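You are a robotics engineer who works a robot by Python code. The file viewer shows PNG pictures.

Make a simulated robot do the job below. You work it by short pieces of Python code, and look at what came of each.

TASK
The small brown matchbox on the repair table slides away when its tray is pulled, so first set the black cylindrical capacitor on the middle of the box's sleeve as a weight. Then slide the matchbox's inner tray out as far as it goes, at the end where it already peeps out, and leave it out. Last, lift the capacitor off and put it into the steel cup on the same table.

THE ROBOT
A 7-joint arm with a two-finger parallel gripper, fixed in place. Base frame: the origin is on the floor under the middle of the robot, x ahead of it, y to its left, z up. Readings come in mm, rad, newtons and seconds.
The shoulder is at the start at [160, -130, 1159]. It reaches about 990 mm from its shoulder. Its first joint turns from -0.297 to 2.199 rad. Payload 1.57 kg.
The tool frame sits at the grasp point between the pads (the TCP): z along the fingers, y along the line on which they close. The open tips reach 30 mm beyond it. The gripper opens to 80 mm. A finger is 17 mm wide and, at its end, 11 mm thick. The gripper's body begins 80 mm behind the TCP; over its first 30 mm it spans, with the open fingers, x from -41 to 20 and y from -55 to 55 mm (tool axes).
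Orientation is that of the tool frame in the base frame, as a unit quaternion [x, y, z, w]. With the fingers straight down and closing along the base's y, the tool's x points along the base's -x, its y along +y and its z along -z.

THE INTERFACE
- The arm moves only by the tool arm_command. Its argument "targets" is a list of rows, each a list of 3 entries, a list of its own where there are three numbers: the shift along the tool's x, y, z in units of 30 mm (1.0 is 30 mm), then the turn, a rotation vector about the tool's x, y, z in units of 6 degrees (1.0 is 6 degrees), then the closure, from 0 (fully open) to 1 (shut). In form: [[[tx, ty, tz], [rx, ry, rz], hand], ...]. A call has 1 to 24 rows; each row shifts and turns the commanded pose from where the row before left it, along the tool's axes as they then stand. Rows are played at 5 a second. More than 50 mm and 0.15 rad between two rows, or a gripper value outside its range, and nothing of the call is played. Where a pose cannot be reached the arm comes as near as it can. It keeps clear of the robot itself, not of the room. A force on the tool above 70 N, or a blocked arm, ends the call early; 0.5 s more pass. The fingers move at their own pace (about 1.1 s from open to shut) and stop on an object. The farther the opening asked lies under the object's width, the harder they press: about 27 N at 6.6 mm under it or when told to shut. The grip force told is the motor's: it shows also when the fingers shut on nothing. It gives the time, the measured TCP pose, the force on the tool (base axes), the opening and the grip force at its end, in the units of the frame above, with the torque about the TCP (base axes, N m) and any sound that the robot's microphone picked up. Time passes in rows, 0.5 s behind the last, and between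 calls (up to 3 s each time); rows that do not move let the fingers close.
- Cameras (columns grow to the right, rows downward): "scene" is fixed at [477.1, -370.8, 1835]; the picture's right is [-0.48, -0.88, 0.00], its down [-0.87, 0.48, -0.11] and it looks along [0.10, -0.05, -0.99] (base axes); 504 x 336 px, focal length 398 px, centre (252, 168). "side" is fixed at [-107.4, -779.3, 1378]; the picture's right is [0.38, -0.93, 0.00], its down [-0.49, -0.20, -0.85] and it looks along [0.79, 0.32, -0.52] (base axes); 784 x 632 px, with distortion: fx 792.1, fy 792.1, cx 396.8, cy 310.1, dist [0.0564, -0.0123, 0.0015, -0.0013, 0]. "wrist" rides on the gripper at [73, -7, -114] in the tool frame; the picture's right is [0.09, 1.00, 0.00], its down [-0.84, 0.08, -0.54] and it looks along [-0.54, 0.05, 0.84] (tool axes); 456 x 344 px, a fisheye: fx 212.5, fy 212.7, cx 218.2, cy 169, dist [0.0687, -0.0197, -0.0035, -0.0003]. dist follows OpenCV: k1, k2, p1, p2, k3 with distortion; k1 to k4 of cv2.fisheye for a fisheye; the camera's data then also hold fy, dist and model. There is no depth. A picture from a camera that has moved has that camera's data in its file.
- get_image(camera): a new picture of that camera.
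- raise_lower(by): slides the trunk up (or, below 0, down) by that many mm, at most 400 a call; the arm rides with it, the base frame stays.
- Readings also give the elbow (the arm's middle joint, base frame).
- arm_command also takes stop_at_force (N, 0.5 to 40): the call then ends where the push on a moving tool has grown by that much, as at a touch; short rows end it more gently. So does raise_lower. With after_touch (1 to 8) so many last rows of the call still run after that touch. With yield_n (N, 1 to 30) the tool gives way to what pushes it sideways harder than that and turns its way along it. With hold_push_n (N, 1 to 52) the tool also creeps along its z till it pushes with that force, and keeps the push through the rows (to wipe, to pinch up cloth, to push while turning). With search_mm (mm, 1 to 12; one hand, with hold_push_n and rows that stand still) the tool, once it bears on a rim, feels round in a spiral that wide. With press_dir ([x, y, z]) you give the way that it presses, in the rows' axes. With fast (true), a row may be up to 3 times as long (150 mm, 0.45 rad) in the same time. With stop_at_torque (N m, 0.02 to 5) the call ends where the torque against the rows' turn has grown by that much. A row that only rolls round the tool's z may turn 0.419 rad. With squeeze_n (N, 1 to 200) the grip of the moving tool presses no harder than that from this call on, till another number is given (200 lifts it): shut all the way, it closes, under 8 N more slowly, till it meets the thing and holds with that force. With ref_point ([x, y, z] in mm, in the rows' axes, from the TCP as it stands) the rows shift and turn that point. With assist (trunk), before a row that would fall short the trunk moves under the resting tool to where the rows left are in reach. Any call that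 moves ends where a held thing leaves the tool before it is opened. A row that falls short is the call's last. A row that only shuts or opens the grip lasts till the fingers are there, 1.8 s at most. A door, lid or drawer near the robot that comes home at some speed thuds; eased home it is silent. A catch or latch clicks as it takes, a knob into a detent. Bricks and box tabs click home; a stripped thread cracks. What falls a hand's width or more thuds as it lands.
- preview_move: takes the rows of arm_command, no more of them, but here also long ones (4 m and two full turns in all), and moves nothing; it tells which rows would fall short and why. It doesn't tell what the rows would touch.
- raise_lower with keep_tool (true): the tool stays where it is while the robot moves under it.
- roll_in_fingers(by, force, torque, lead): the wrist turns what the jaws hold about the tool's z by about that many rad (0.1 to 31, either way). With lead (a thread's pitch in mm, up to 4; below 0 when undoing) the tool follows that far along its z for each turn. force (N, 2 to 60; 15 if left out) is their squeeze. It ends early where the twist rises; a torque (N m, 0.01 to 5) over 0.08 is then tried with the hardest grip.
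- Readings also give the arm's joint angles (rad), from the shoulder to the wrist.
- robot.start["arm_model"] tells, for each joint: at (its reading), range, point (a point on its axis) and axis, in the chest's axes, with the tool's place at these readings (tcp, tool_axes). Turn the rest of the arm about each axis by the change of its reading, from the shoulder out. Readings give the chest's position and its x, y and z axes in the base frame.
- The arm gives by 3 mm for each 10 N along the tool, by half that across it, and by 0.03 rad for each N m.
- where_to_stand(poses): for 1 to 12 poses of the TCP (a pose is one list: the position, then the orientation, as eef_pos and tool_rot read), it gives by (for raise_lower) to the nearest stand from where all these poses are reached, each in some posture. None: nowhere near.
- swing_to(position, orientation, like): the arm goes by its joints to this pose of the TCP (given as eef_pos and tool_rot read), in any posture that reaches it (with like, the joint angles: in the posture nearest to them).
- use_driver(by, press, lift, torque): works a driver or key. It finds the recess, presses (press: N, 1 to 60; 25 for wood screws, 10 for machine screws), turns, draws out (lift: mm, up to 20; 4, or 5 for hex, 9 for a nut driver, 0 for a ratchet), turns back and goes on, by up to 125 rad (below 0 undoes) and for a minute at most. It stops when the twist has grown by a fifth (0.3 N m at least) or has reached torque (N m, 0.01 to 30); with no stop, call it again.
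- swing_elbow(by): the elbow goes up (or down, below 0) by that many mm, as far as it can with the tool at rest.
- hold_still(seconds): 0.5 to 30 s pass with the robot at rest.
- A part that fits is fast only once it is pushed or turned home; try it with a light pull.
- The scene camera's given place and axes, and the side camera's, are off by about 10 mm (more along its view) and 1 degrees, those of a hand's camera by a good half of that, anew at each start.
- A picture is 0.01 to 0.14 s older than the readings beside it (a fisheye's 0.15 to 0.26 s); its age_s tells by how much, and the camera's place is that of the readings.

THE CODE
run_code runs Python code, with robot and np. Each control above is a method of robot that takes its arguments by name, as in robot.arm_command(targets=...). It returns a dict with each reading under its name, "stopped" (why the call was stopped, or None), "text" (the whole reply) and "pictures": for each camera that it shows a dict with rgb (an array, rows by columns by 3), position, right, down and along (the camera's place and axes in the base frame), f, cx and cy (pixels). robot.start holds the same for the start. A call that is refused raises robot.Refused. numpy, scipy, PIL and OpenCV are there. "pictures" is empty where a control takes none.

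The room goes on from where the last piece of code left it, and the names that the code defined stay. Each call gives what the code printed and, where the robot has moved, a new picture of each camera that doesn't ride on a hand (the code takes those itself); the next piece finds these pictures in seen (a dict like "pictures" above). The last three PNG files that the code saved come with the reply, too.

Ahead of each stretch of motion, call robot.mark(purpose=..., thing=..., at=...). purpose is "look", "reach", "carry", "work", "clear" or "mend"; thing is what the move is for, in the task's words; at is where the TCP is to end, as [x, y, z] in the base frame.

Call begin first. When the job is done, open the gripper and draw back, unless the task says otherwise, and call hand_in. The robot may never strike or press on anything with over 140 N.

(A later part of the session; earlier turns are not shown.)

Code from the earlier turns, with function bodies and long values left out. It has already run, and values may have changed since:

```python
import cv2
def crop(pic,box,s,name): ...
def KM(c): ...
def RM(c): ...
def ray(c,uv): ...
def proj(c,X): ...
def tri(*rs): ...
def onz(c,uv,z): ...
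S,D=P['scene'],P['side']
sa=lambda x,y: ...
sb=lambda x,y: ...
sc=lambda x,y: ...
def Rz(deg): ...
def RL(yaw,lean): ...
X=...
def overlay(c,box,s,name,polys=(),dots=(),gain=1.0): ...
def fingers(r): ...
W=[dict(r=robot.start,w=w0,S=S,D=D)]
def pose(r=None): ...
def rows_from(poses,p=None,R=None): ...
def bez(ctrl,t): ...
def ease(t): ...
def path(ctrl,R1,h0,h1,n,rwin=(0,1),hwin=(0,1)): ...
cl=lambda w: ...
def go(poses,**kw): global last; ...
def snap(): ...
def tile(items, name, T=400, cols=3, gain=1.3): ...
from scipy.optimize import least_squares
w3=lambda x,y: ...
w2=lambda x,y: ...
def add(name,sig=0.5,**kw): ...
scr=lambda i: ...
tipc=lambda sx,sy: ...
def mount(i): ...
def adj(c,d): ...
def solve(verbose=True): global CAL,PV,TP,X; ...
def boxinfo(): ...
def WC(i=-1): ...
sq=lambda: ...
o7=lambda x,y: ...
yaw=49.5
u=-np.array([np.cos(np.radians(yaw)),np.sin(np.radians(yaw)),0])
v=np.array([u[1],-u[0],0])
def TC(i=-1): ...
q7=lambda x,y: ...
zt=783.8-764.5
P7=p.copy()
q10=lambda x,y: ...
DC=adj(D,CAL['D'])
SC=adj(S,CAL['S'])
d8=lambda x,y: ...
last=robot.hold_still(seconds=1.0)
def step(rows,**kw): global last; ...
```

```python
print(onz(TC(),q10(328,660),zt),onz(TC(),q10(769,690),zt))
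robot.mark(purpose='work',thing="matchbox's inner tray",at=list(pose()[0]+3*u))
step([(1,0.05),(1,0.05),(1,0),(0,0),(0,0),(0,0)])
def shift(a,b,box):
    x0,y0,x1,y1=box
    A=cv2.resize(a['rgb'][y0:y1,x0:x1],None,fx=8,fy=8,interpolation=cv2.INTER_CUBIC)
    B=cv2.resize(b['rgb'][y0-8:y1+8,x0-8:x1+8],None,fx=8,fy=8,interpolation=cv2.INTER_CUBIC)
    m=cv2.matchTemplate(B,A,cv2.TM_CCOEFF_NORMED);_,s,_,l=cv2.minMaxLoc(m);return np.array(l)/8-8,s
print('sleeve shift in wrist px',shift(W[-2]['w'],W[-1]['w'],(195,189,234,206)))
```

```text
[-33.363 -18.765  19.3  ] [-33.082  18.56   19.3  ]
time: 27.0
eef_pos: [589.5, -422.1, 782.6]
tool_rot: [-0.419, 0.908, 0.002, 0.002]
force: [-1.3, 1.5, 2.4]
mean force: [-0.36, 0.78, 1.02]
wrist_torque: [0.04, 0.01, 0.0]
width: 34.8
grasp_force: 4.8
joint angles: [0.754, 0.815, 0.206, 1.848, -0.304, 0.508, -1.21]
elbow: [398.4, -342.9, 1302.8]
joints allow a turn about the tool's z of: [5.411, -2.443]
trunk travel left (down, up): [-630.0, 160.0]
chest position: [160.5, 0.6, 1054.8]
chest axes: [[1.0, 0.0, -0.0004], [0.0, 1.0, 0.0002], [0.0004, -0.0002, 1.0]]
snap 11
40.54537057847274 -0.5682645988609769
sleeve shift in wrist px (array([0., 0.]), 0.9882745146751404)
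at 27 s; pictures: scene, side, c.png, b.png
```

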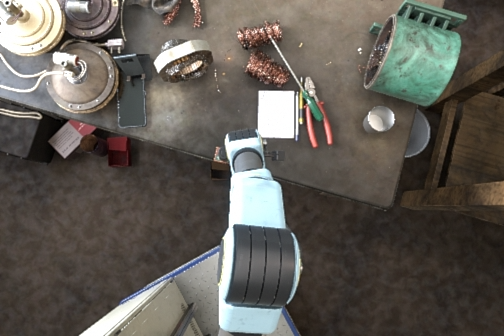

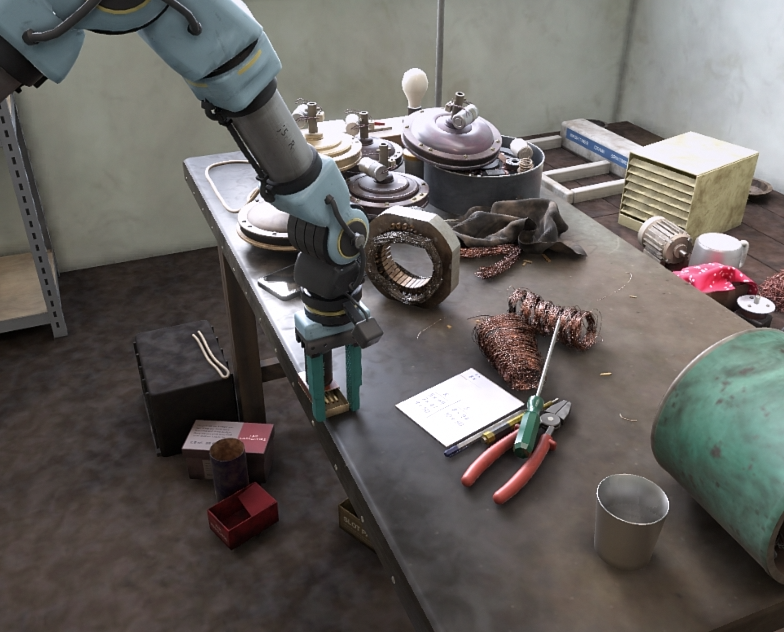

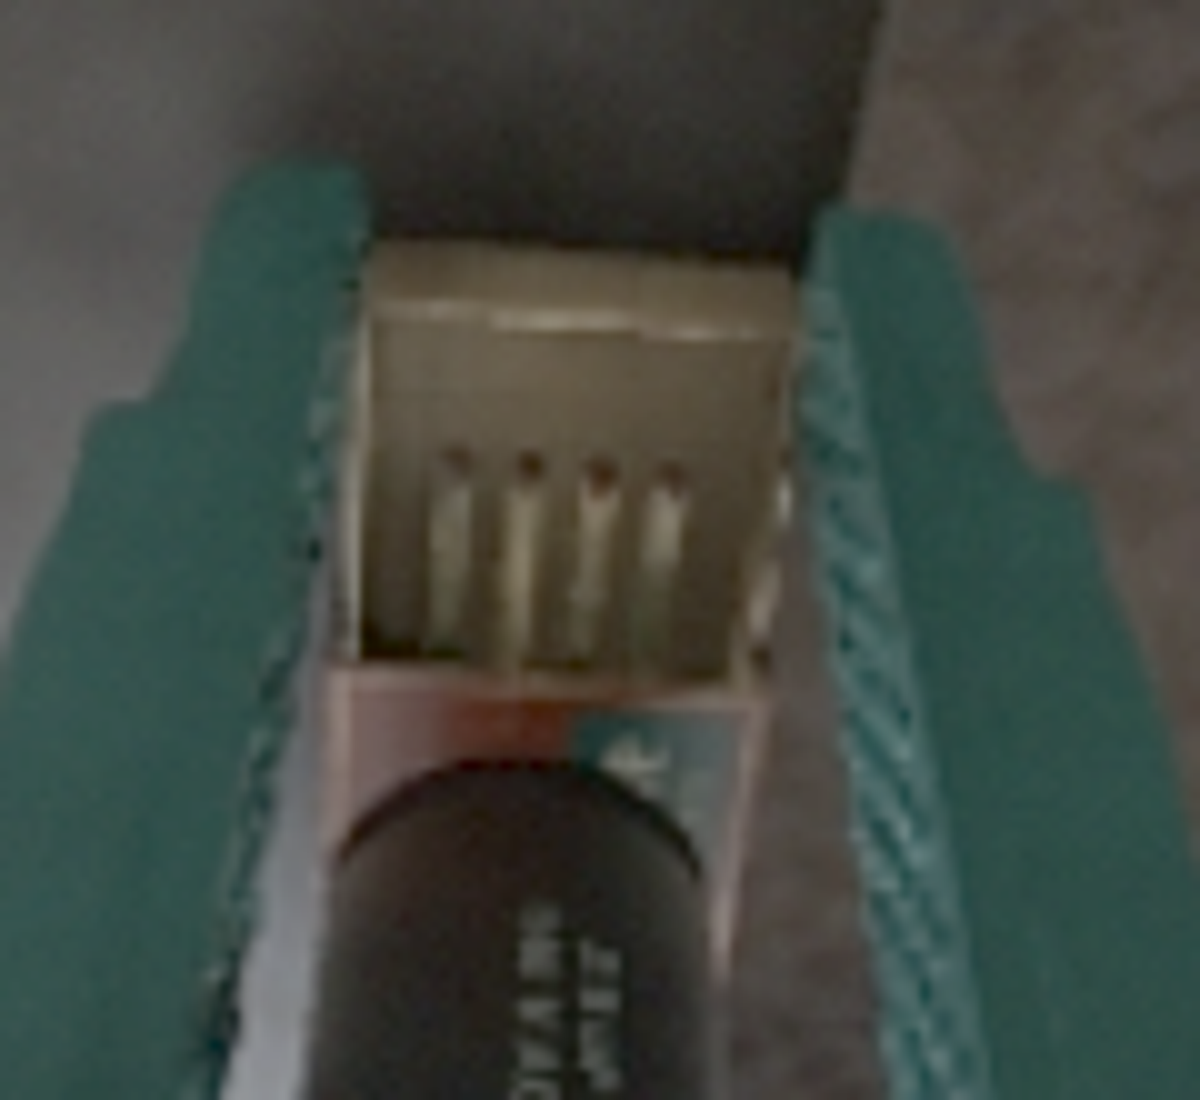

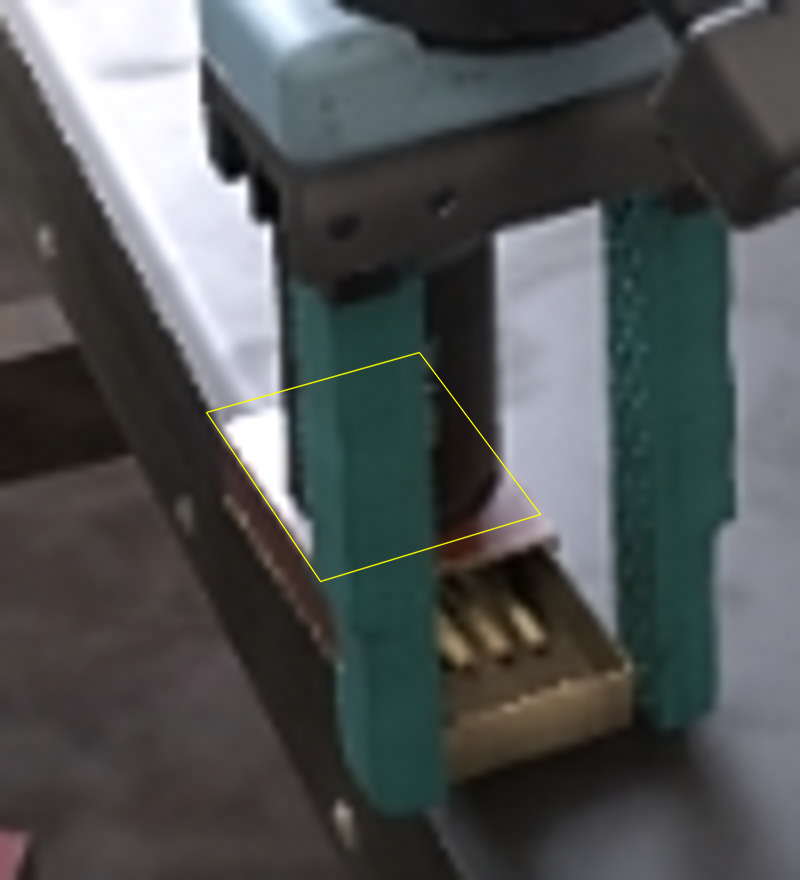

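```python
e7=lambda x,y:(570+x/7-.5,450+y/7-.5); s9=lambda x,y:(340+x/9-.5,80+y/9-.5)
rimD=[e7(*a) for a in [(189,300),(205,240),(260,192),(380,170),(510,191),(600,243),(668,315),(692,380),(670,455),(590,507),(500,520),(370,492),(290,450),(215,375)]]
rimS=[s9(*a) for a in [(256,340),(268,292),(312,248),(370,234),(440,254),(478,295),(490,352),(470,415),(420,452),(360,461),(295,430),(265,382)]]
def fr(x):
    return [np.linalg.norm(onz(DC,a,x[2])[:2]-x[:2])-x[3] for a in rimD]+[(np.linalg.norm(onz(SC,a,x[2])[:2]-x[:2])-x[3])/2 for a in rimS]
o=least_squares(fr,[511,-785,817,34]);print(o.x,np.round(o.fun,1));cup=o.x.copy()
circ=lambda c,r:[[c[0]+r*np.cos(a),c[1]+r*np.sin(a),c[2]] for a in np.linspace(0,2*np.pi,60)]
overlay(DC,(570,450,700,590),7,'b.png',polys=[circ(cup,cup[3]),circ([cup[0],cup[1],750],29)],gain=1.5)
for yw,ln in ((-61,0),(-61,3),(-61,5),(-61,8),(-30,8),(49,0)):
    ps=[([612,-395,900],Rz(49),1),([cup[0],cup[1],900],RL(yw,ln),1),([cup[0],cup[1],815],RL(yw,ln),1)]
    print(yw,ln,robot.preview_move(targets=rows_from(ps))['text'])
print('green',onz(SC,(365,88),830),onz(SC,(428,105),830),onz(SC,(400,55),930))
# finger profile from the wrist picture at the first grasp
for uv in ((548,430),(535,490),(510,497),(490,560),(478,610),(440,720)):
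    o_,d_=ray(TC(3),w3(*uv));print((o_+d_*(7.5-o_[0])/d_[0]).round(1))
```

```text
[ 511.101 -784.9    817.397   33.758] [ 0.1  0.1  0.  -0.6  0.3 -0.3 -0.1  0.2  0.1 -0.1  0.1 -0.3 -0.3 -0.1
  0.3  0.3  0.  -0.2  0.1  0.4  0.1  0.2 -0.   0.3  0.3  0.1]
-61 0 every row is in reach
-61 3 every row is in reach
-61 5 every row is in reach
-61 8 every row is in reach
-30 8 every row is in reach
49 0 every row is in reach
green [ 599.199 -783.024  830.   ] [ 481.898 -904.809  830.   ] [ 616.487 -855.592  930.   ]
[  7.5 -28.1  24.9]
[  7.5 -26.5  -4.3]
[  7.5 -31.3  -7.8]
[  7.5 -30.8 -29.5]
[  7.5 -29.9 -43. ]
[  7.5 -30.3 -66.2]
at 27 s; pictures: scene, side, b.png
```

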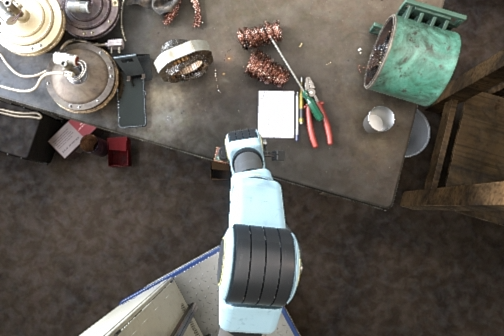

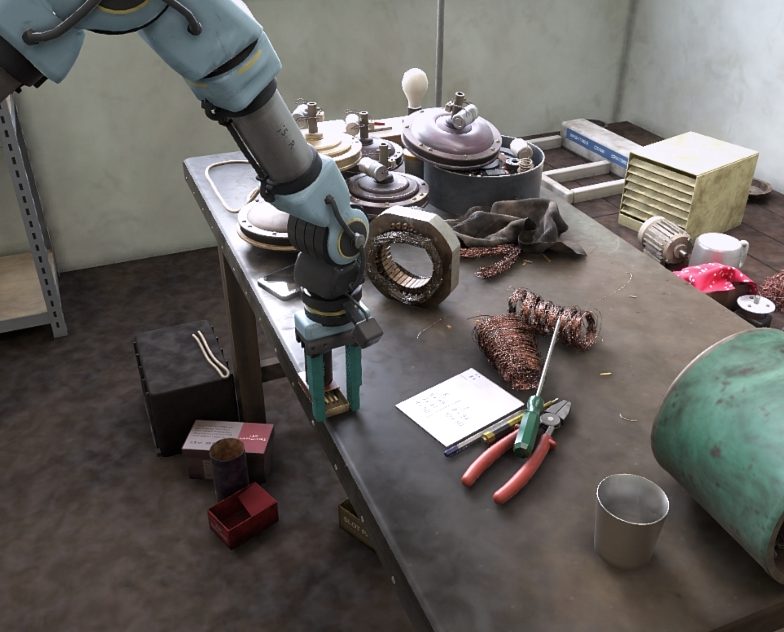

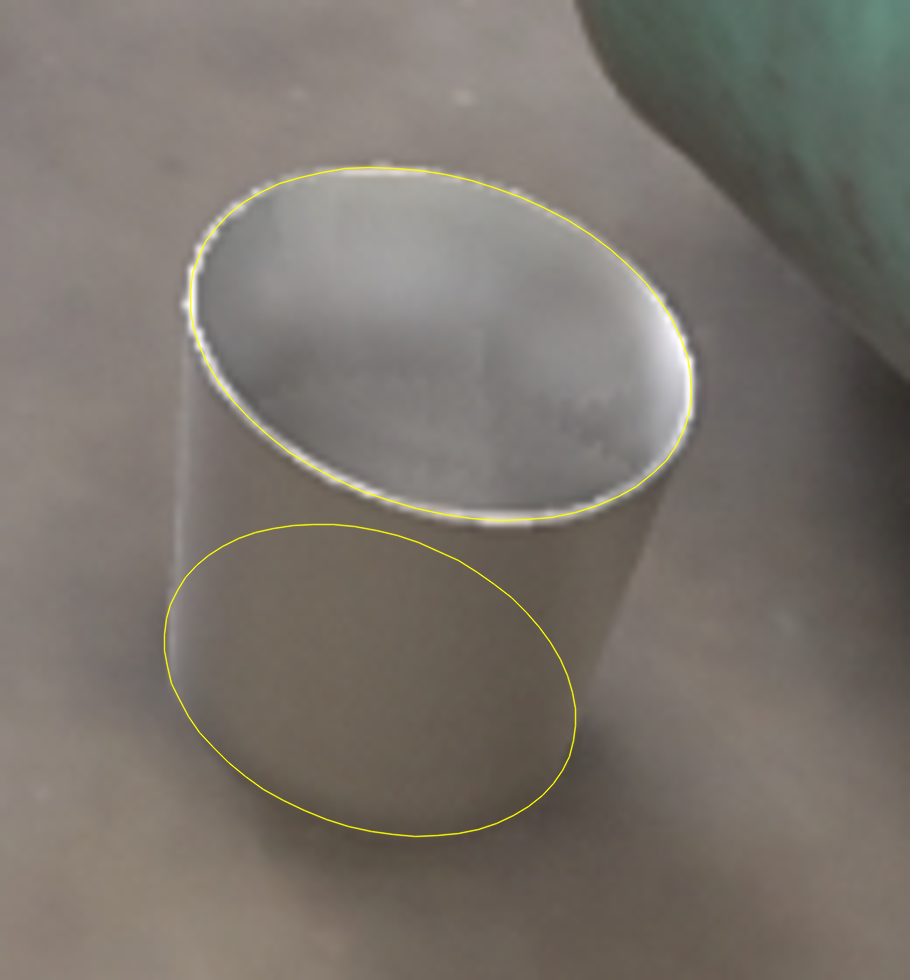

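```python
p,R=pose()
robot.mark(purpose='clear',thing="matchbox's inner tray",at=list(p))
go([(p,R,cl(56))])
p,R=pose()
G2=p+R.apply([-58.0,-0.7,0]); G2[2]=835.5
robot.mark(purpose='reach',thing='black cylindrical capacitor',at=list(G2))
ps=path([p+[0,0,30],G2+22*u,G2],Rz(yaw),cl(56),cl(56),8)
go(ps); d=snap()
overlay(TC(),(130,50,310,200),7,'c.png',dots=[[0,0,last['eef_pos'][2]-819.8]],gain=1.5)
overlay(adj(d['D'],CAL['D']),(270,310,370,430),8,'b.png',polys=[np.array(sq())+17*u],dots=[[*last['eef_pos'][:2],819.8]])
```

```text
time: 27.8
eef_pos: [589.9, -422.4, 782.8]
tool_rot: [-0.419, 0.908, 0.002, 0.002]
force: [0.7, 0.2, -0.4]
mean force: [-0.32, 0.19, 0.61]
wrist_torque: [-0.03, 0.02, -0.03]
width: 55.3
grasp_force: 0.1
joint angles: [0.754, 0.817, 0.206, 1.848, -0.304, 0.51, -1.21]
elbow: [398.4, -342.9, 1302.8]
joints allow a turn about the tool's z of: [5.411, -2.443]
trunk travel left (down, up): [-630.0, 160.0]
chest position: [160.6, 0.5, 1054.7]
chest axes: [[1.0, 0.0, -0.0005], [0.0, 1.0, 0.0003], [0.0005, -0.0003, 1.0]]
time: 29.8
eef_pos: [628.2, -378.4, 837.5]
tool_rot: [-0.416, 0.909, -0.001, -0.003]
force: [0.3, 0.3, 0.7]
wrist_torque: [-0.03, 0.0, -0.02]
width: 55.3
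grasp_force: 0.0
joint angles: [0.654, 0.73, 0.229, 1.819, -0.272, 0.625, -1.117]
elbow: [400.2, -302.3, 1328.8]
joints allow a turn about the tool's z of: [5.236, -2.443]
trunk travel left (down, up): [-630.0, 160.0]
chest position: [160.6, 0.6, 1054.7]
chest axes: [[1.0, -0.0001, -0.0005], [0.0001, 1.0, 0.0002], [0.0005, -0.0002, 1.0]]
snap 12
at 30 s; pictures: scene, side, c.png, b.png
```

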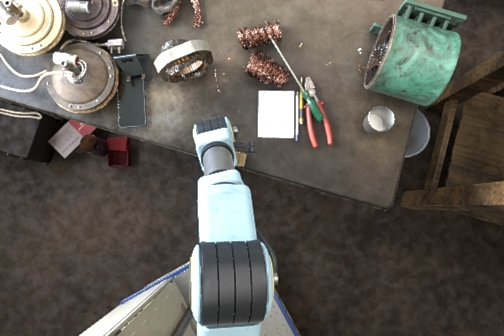

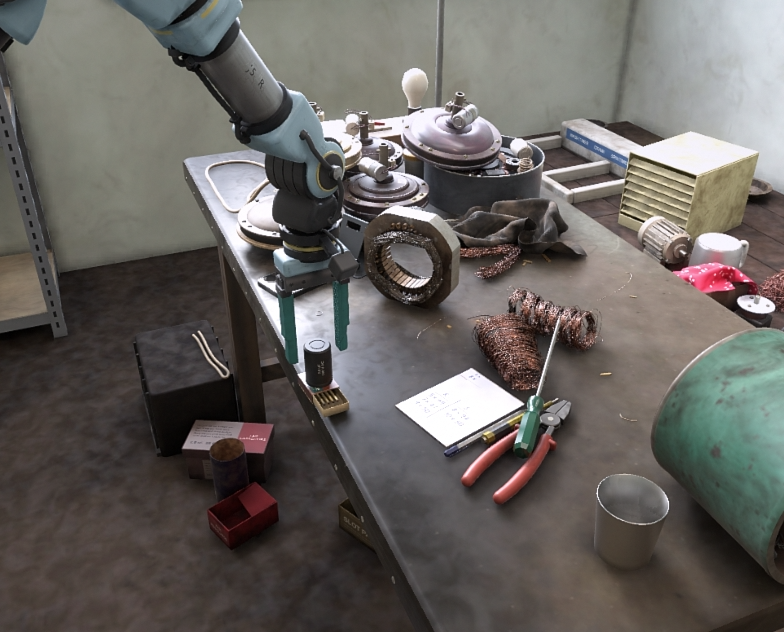

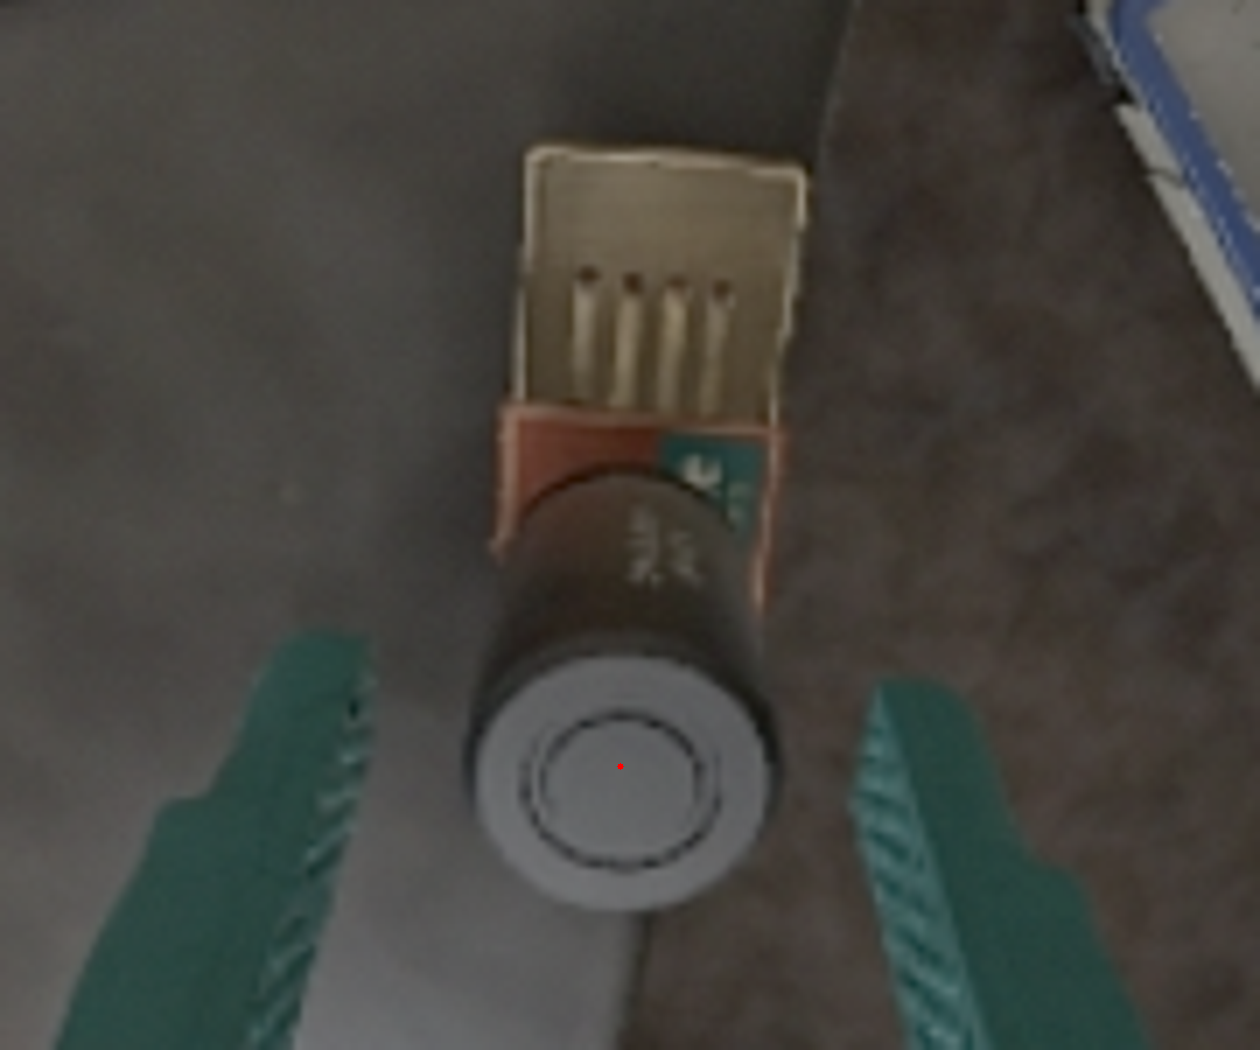

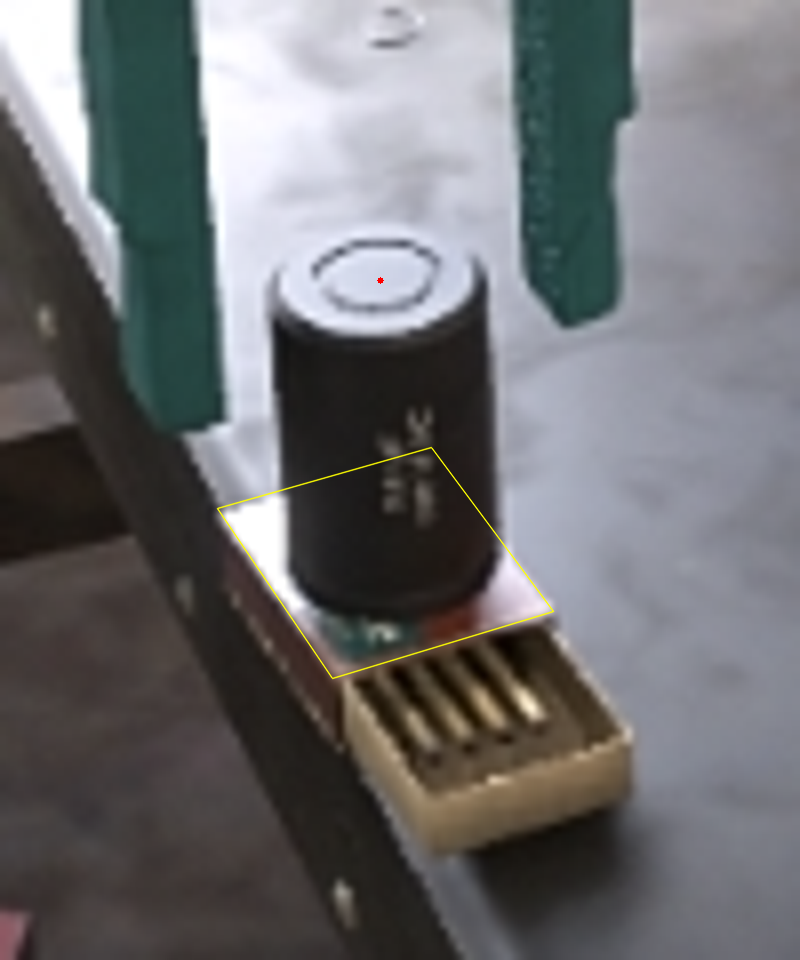

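```python
r7=lambda x,y:(130+x/7-.5,50+y/7-.5)
print(onz(TC(),r7(622,788),17.5),onz(TC(),r7(463,770),20),onz(TC(),r7(783,780),20))
print('out',onz(TC(),r7(665,153),74.6)[0]-onz(TC(),r7(645,412),72.8)[0])
last=robot.arm_command(targets=[[[-2.2/30,0.3/30,1.3/30],[0,0,0],cl(48)],[[0,0,0],[0,0,0],1.0]],squeeze_n=15); print(last['text']); d=snap()
overlay(TC(),(130,50,310,200),7,'c.png',dots=[[0,0,last['eef_pos'][2]-819.8]],gain=1.5)
overlay(adj(d['D'],CAL['D']),(270,310,370,430),8,'b.png',polys=[np.array(sq())+17*u],dots=[[*last['eef_pos'][:2],819.8]])
p,R=pose(); ZG=p[2]
H=np.array([cup[0],cup[1],ZG-764.5+817.4+22])
ps=path([p+[0,0,130],H+[15,60,55],H+[0,0,45],H],Rz(yaw),1,1,22)
print(np.array([a[0] for a in ps]).round(0)); print(robot.preview_move(targets=rows_from(ps))['text'])
```

```text
[-2.58   0.454 17.5  ] [ -3.381 -16.93   20.   ] [-1.405 18.061 20.   ]
out 34.04307694904056
time: 31.4
eef_pos: [630.5, -376.4, 834.3]
tool_rot: [-0.416, 0.909, 0.0, -0.003]
force: [0.3, 0.1, 0.3]
wrist_torque: [0.02, -0.04, 0.03]
width: 34.1
grasp_force: 12.9
joint angles: [0.649, 0.735, 0.229, 1.813, -0.272, 0.628, -1.114]
elbow: [403.3, -303.2, 1328.7]
joints allow a turn about the tool's z of: [5.236, -2.443]
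trunk travel left (down, up): [-630.0, 160.0]
chest position: [160.6, 0.6, 1054.7]
chest axes: [[1.0, 0.0, -0.0006], [0.0, 1.0, 0.0002], [0.0006, -0.0002, 1.0]]
snap 13
[[ 630. -377.  844.]
 [ 629. -381.  857.]
 [ 627. -389.  871.]
 [ 623. -402.  886.]
 [ 617. -423.  901.]
 [ 609. -449.  914.]
 [ 599. -481.  926.]
 [ 588. -518.  935.]
 [ 577. -557.  943.]
 [ 565. -597.  947.]
 [ 554. -635.  950.]
 [ 544. -670.  951.]
 [ 535. -701.  950.]
 [ 528. -726.  947.]
 [ 522. -746.  943.]
 [ 518. -761.  939.]
 [ 515. -772.  934.]
 [ 513. -778.  928.]
 [ 512. -782.  922.]
 [ 511. -784.  917.]
 [ 511. -785.  913.]
 [ 511. -785.  909.]]
every row is in reach
at 31 s; pictures: scene, side, c.png, b.png
```

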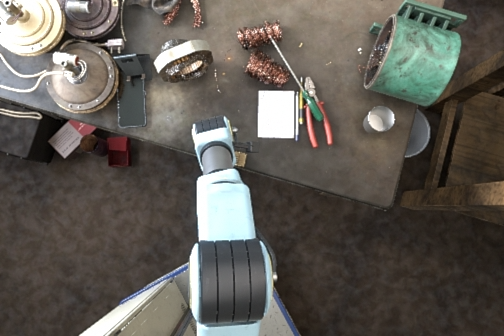

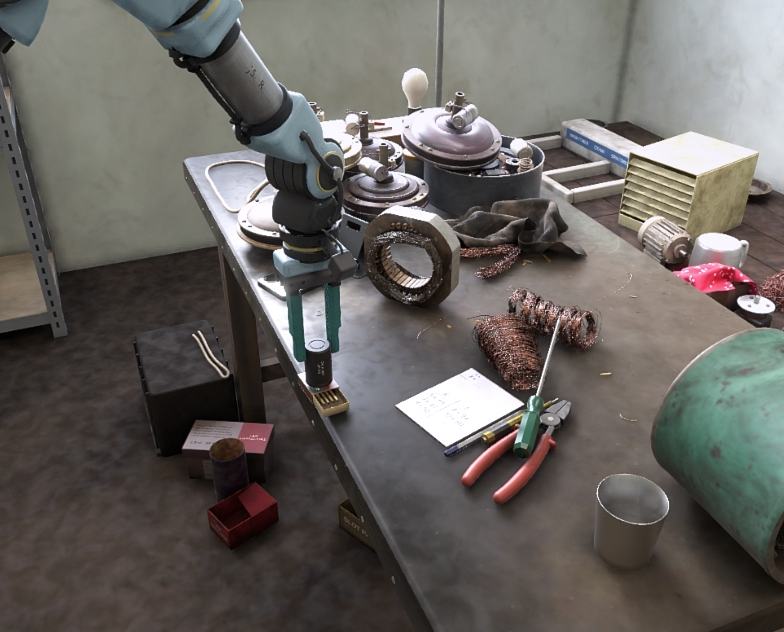

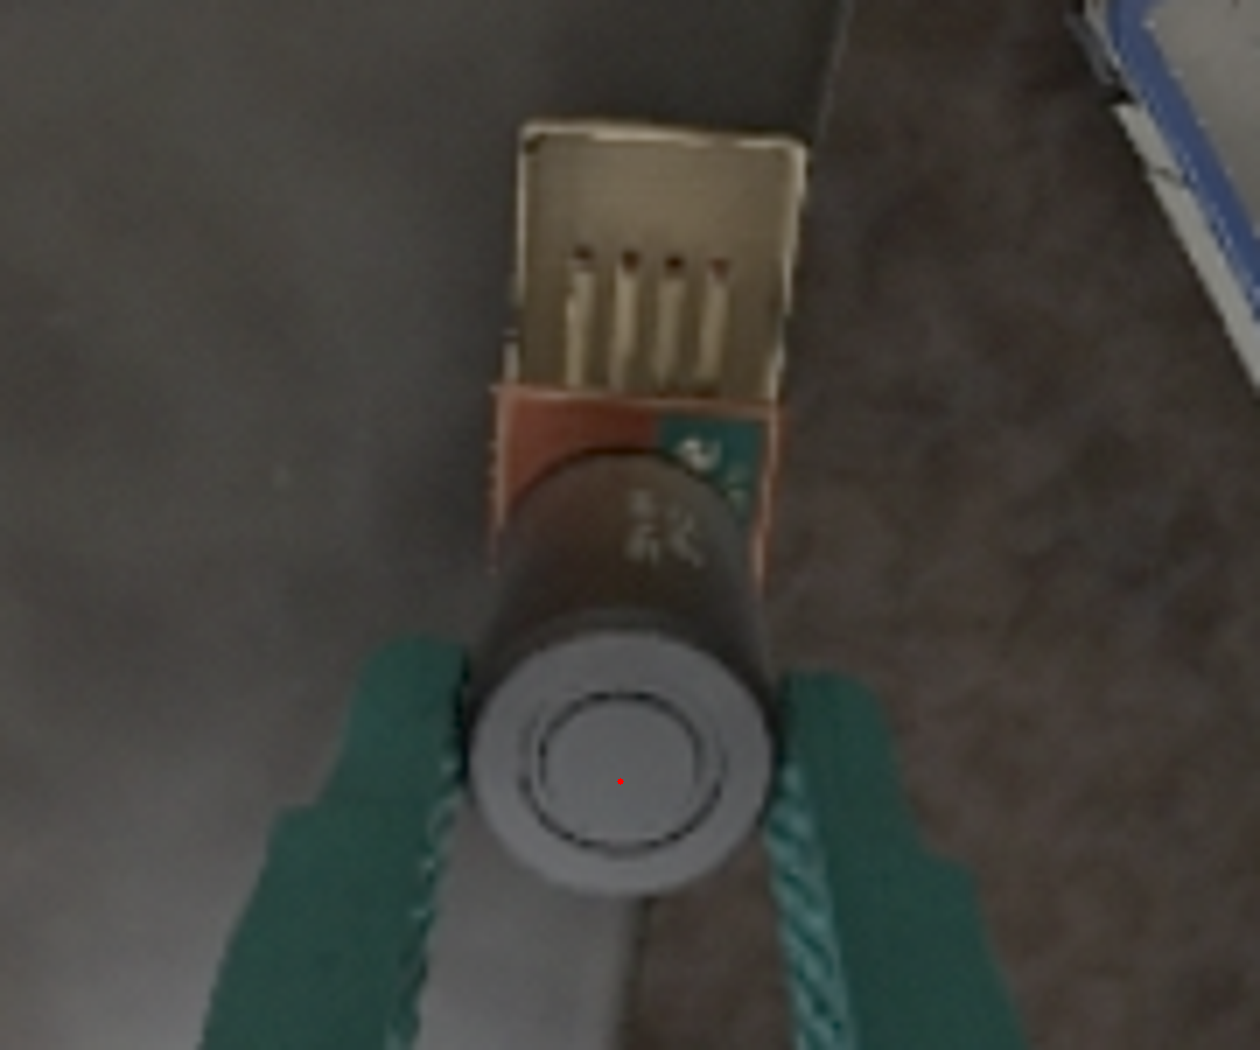

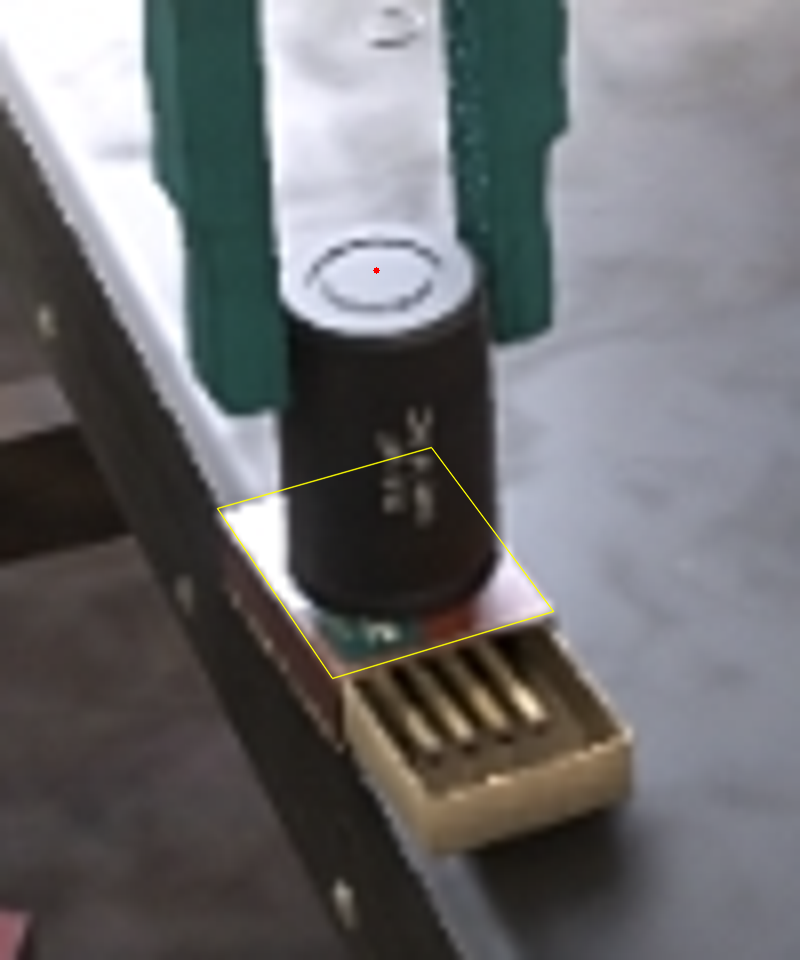

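```python
robot.mark(purpose='carry',thing='black cylindrical capacitor',at=[cup[0],cup[1],823])
go(ps); d=snap()
overlay(WC(),(100,30,340,230),5,'c.png',polys=[circ(cup,cup[3])],gain=1.3)
overlay(adj(d['D'],CAL['D']),(560,350,740,590),4,'b.png')
```

```text
time: 36.2
eef_pos: [512.1, -785.4, 907.8]
tool_rot: [-0.422, 0.907, 0.001, 0.003]
force: [0.2, 0.5, -0.5]
wrist_torque: [-0.02, 0.01, -0.01]
width: 34.1
grasp_force: 13.2
joint angles: [1.152, 1.187, 0.258, 0.613, -0.239, 1.361, -1.871]
elbow: [325.6, -476.8, 1170.8]
joints allow a turn about the tool's z of: [5.061, -1.222]
trunk travel left (down, up): [-630.0, 160.0]
chest position: [161.5, -0.4, 1055.2]
chest axes: [[1.0, 0.0, -0.0005], [0.0, 1.0, 0.0007], [0.0005, -0.0007, 1.0]]
snap 14
at 36 s; pictures: scene, side, c.png, b.png
```

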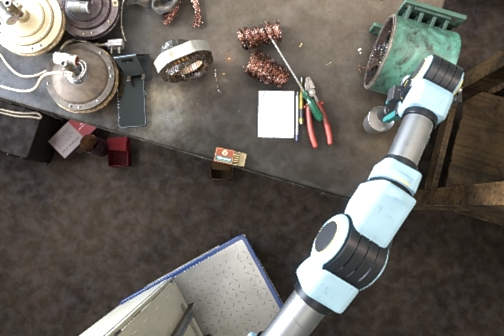

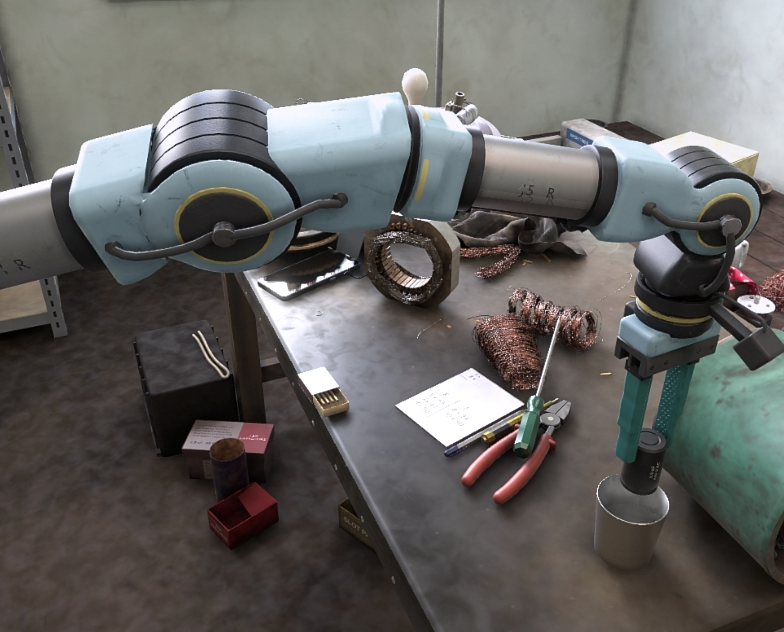

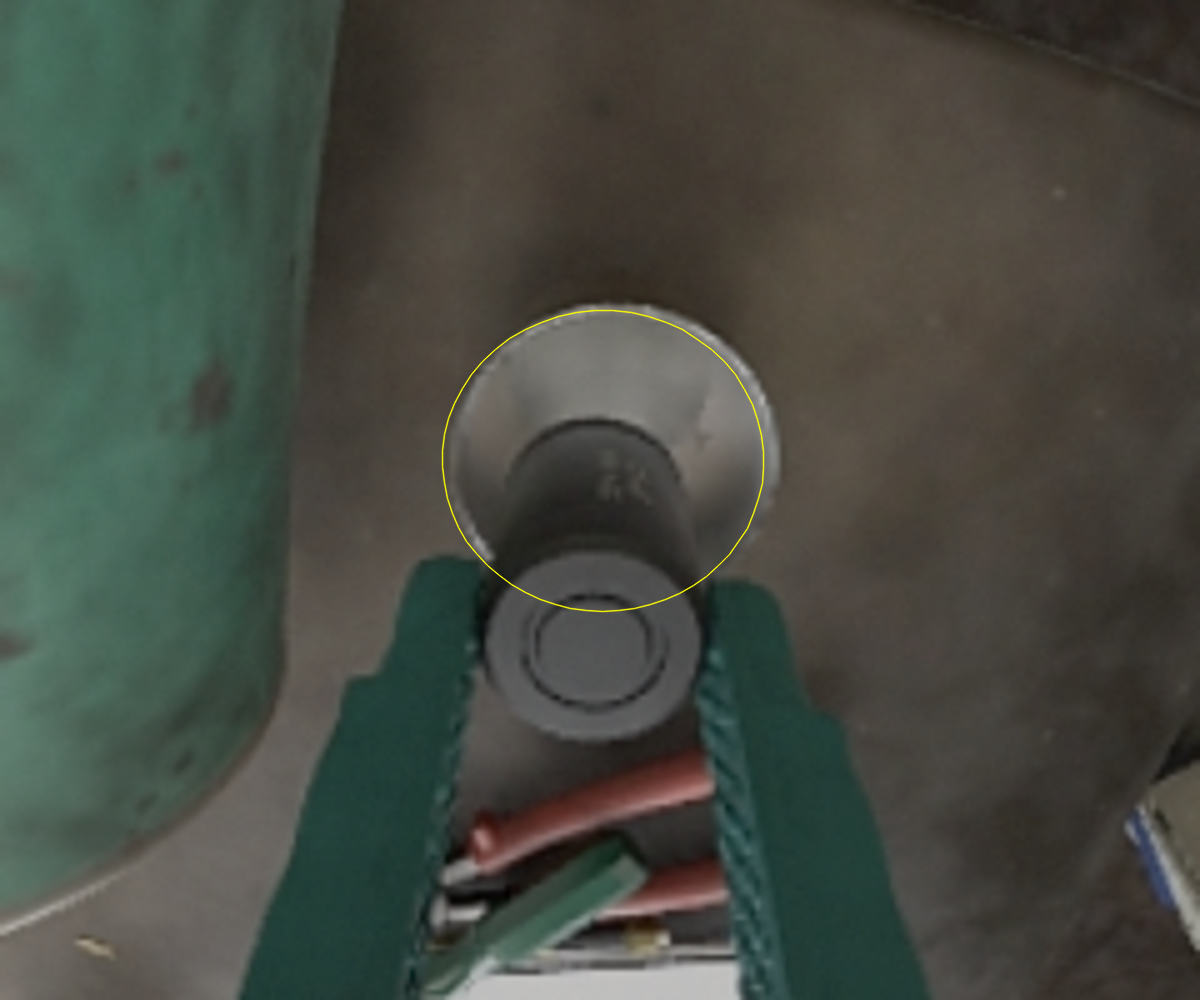

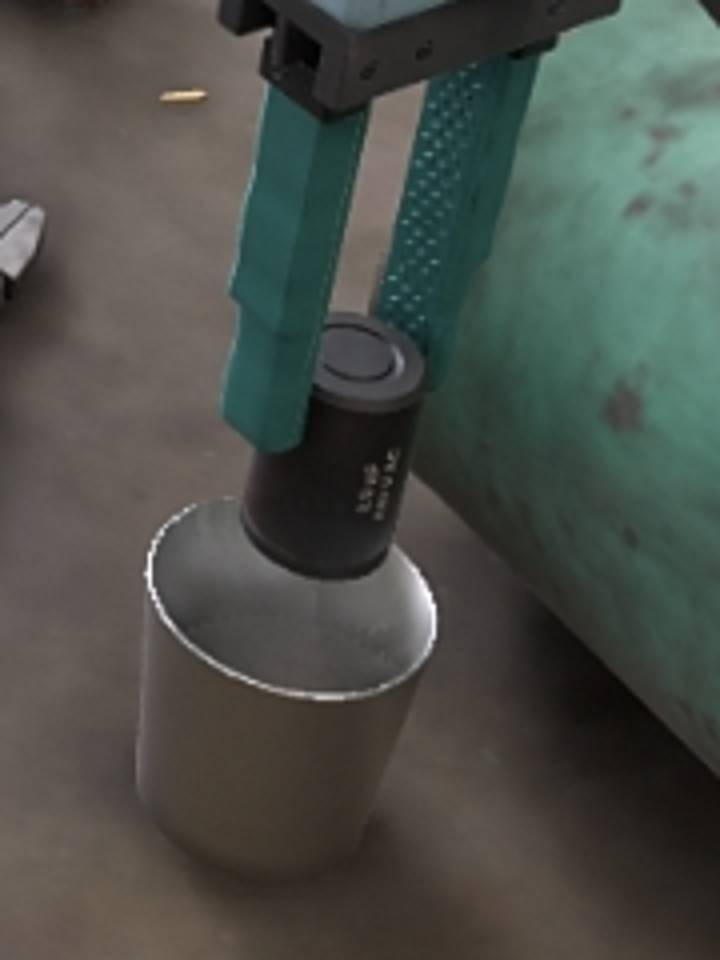

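```python
f5=lambda x,y:(100+x/5-.5,30+y/5-.5)
rimW=[f5(*a) for a in [(488,554),(462,515),(449,462),(458,407),(490,356),(540,320),(590,306),(640,307),(700,329),(745,370),(769,413),(777,462),(766,516),(735,562)]]
g4=lambda x,y:(560+x/4-.5,350+y/4-.5)
p,R=pose()
capt=onz(TC(),f5(594,650),15.0);print('cap in tool',capt)
print('side residual',proj(DC,p+R.apply(capt))-g4(356,352))
tc=TC(); wc=dict(tc); wc['position']=p+R.apply(tc['position']); wc['right'],wc['down'],wc['along']=[R.apply(tc[k]) for k in ('right','down','along')]
off=(proj(DC,p+R.apply(capt))-g4(356,352))[0]
def fr2(x):
    return [np.linalg.norm(onz(DC,np.array(a)+off,x[2])[:2]-x[:2])-x[3] for a in rimD]+[np.linalg.norm(onz(wc,a,x[2])[:2]-x[:2])-x[3] for a in rimW]
o=least_squares(fr2,cup);print(o.x,np.round(o.fun,1));cup2=o.x.copy()
print('offset in tool',R.inv().apply(cup2[:3]-p))
overlay(wc,(170,75,270,175),10,'c.png',polys=[circ(cup2,cup2[3])],gain=1.3)
```

```text
cap in tool [ 1.103  0.088 15.   ]
side residual [[-2.666  1.031]]
[ 508.583 -783.368  817.375   34.06 ] [ 0.4  0.5  0.3 -0.7 -0.1 -0.9 -1.  -0.8 -0.9 -1.  -0.7 -0.8 -0.5 -0.
 -0.3  0.2  0.7  0.9  1.   1.1  0.9  0.7  0.4  0.   0.1  0.1  0.2  0.1]
offset in tool [ 1.279  4.064 90.416]
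at 36 s; pictures: c.png
```

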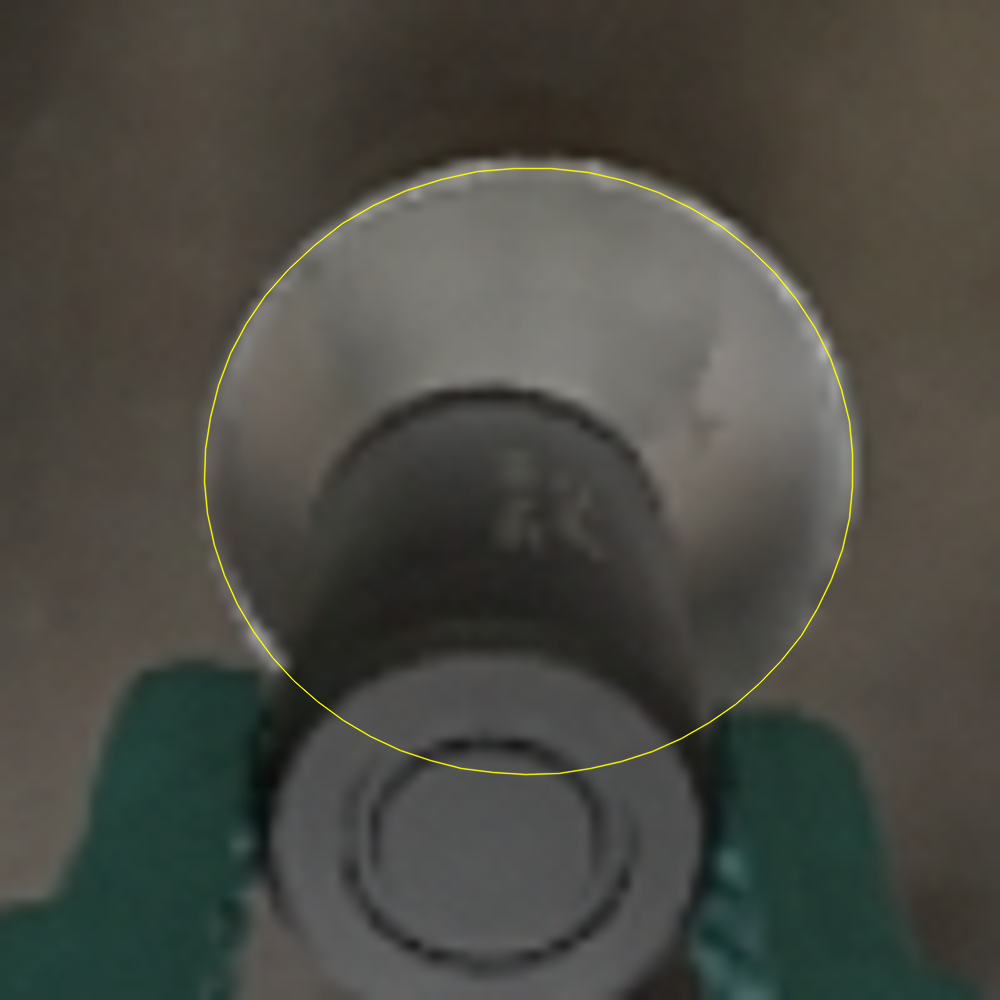

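```python
T=np.array([cup2[0],cup2[1],853.0])
ps=path([T+[0,0,35],T+[0,0,18],T],Rz(yaw),1,1,7)
go(ps); d=snap()
p,R=pose()
overlay(TC(),(160,90,280,210),9,'c.png',polys=[circ([0,0,p[2]-817.4],34)],gain=1.3)
overlay(adj(d['D'],CAL['D']),(560,330,784,590),4,'b.png')
overlay(TC(),(0,0,456,344),2,'a.png',gain=1.3)
```

```text
time: 38.1
eef_pos: [507.6, -784.3, 853.3]
tool_rot: [-0.417, 0.909, 0.0, 0.0]
force: [-0.5, 0.0, -0.9]
wrist_torque: [0.01, -0.02, -0.05]
width: 34.1
grasp_force: 12.9
joint angles: [1.161, 1.218, 0.248, 0.7, -0.248, 1.243, -1.854]
elbow: [324.4, -484.1, 1159.6]
joints allow a turn about the tool's z of: [5.236, -1.222]
trunk travel left (down, up): [-630.0, 160.0]
chest position: [161.5, -0.4, 1055.2]
chest axes: [[1.0, 0.0, -0.0004], [0.0, 1.0, 0.0007], [0.0004, -0.0007, 1.0]]
snap 15
at 38 s; pictures: scene, side, c.png, b.png, a.png
```

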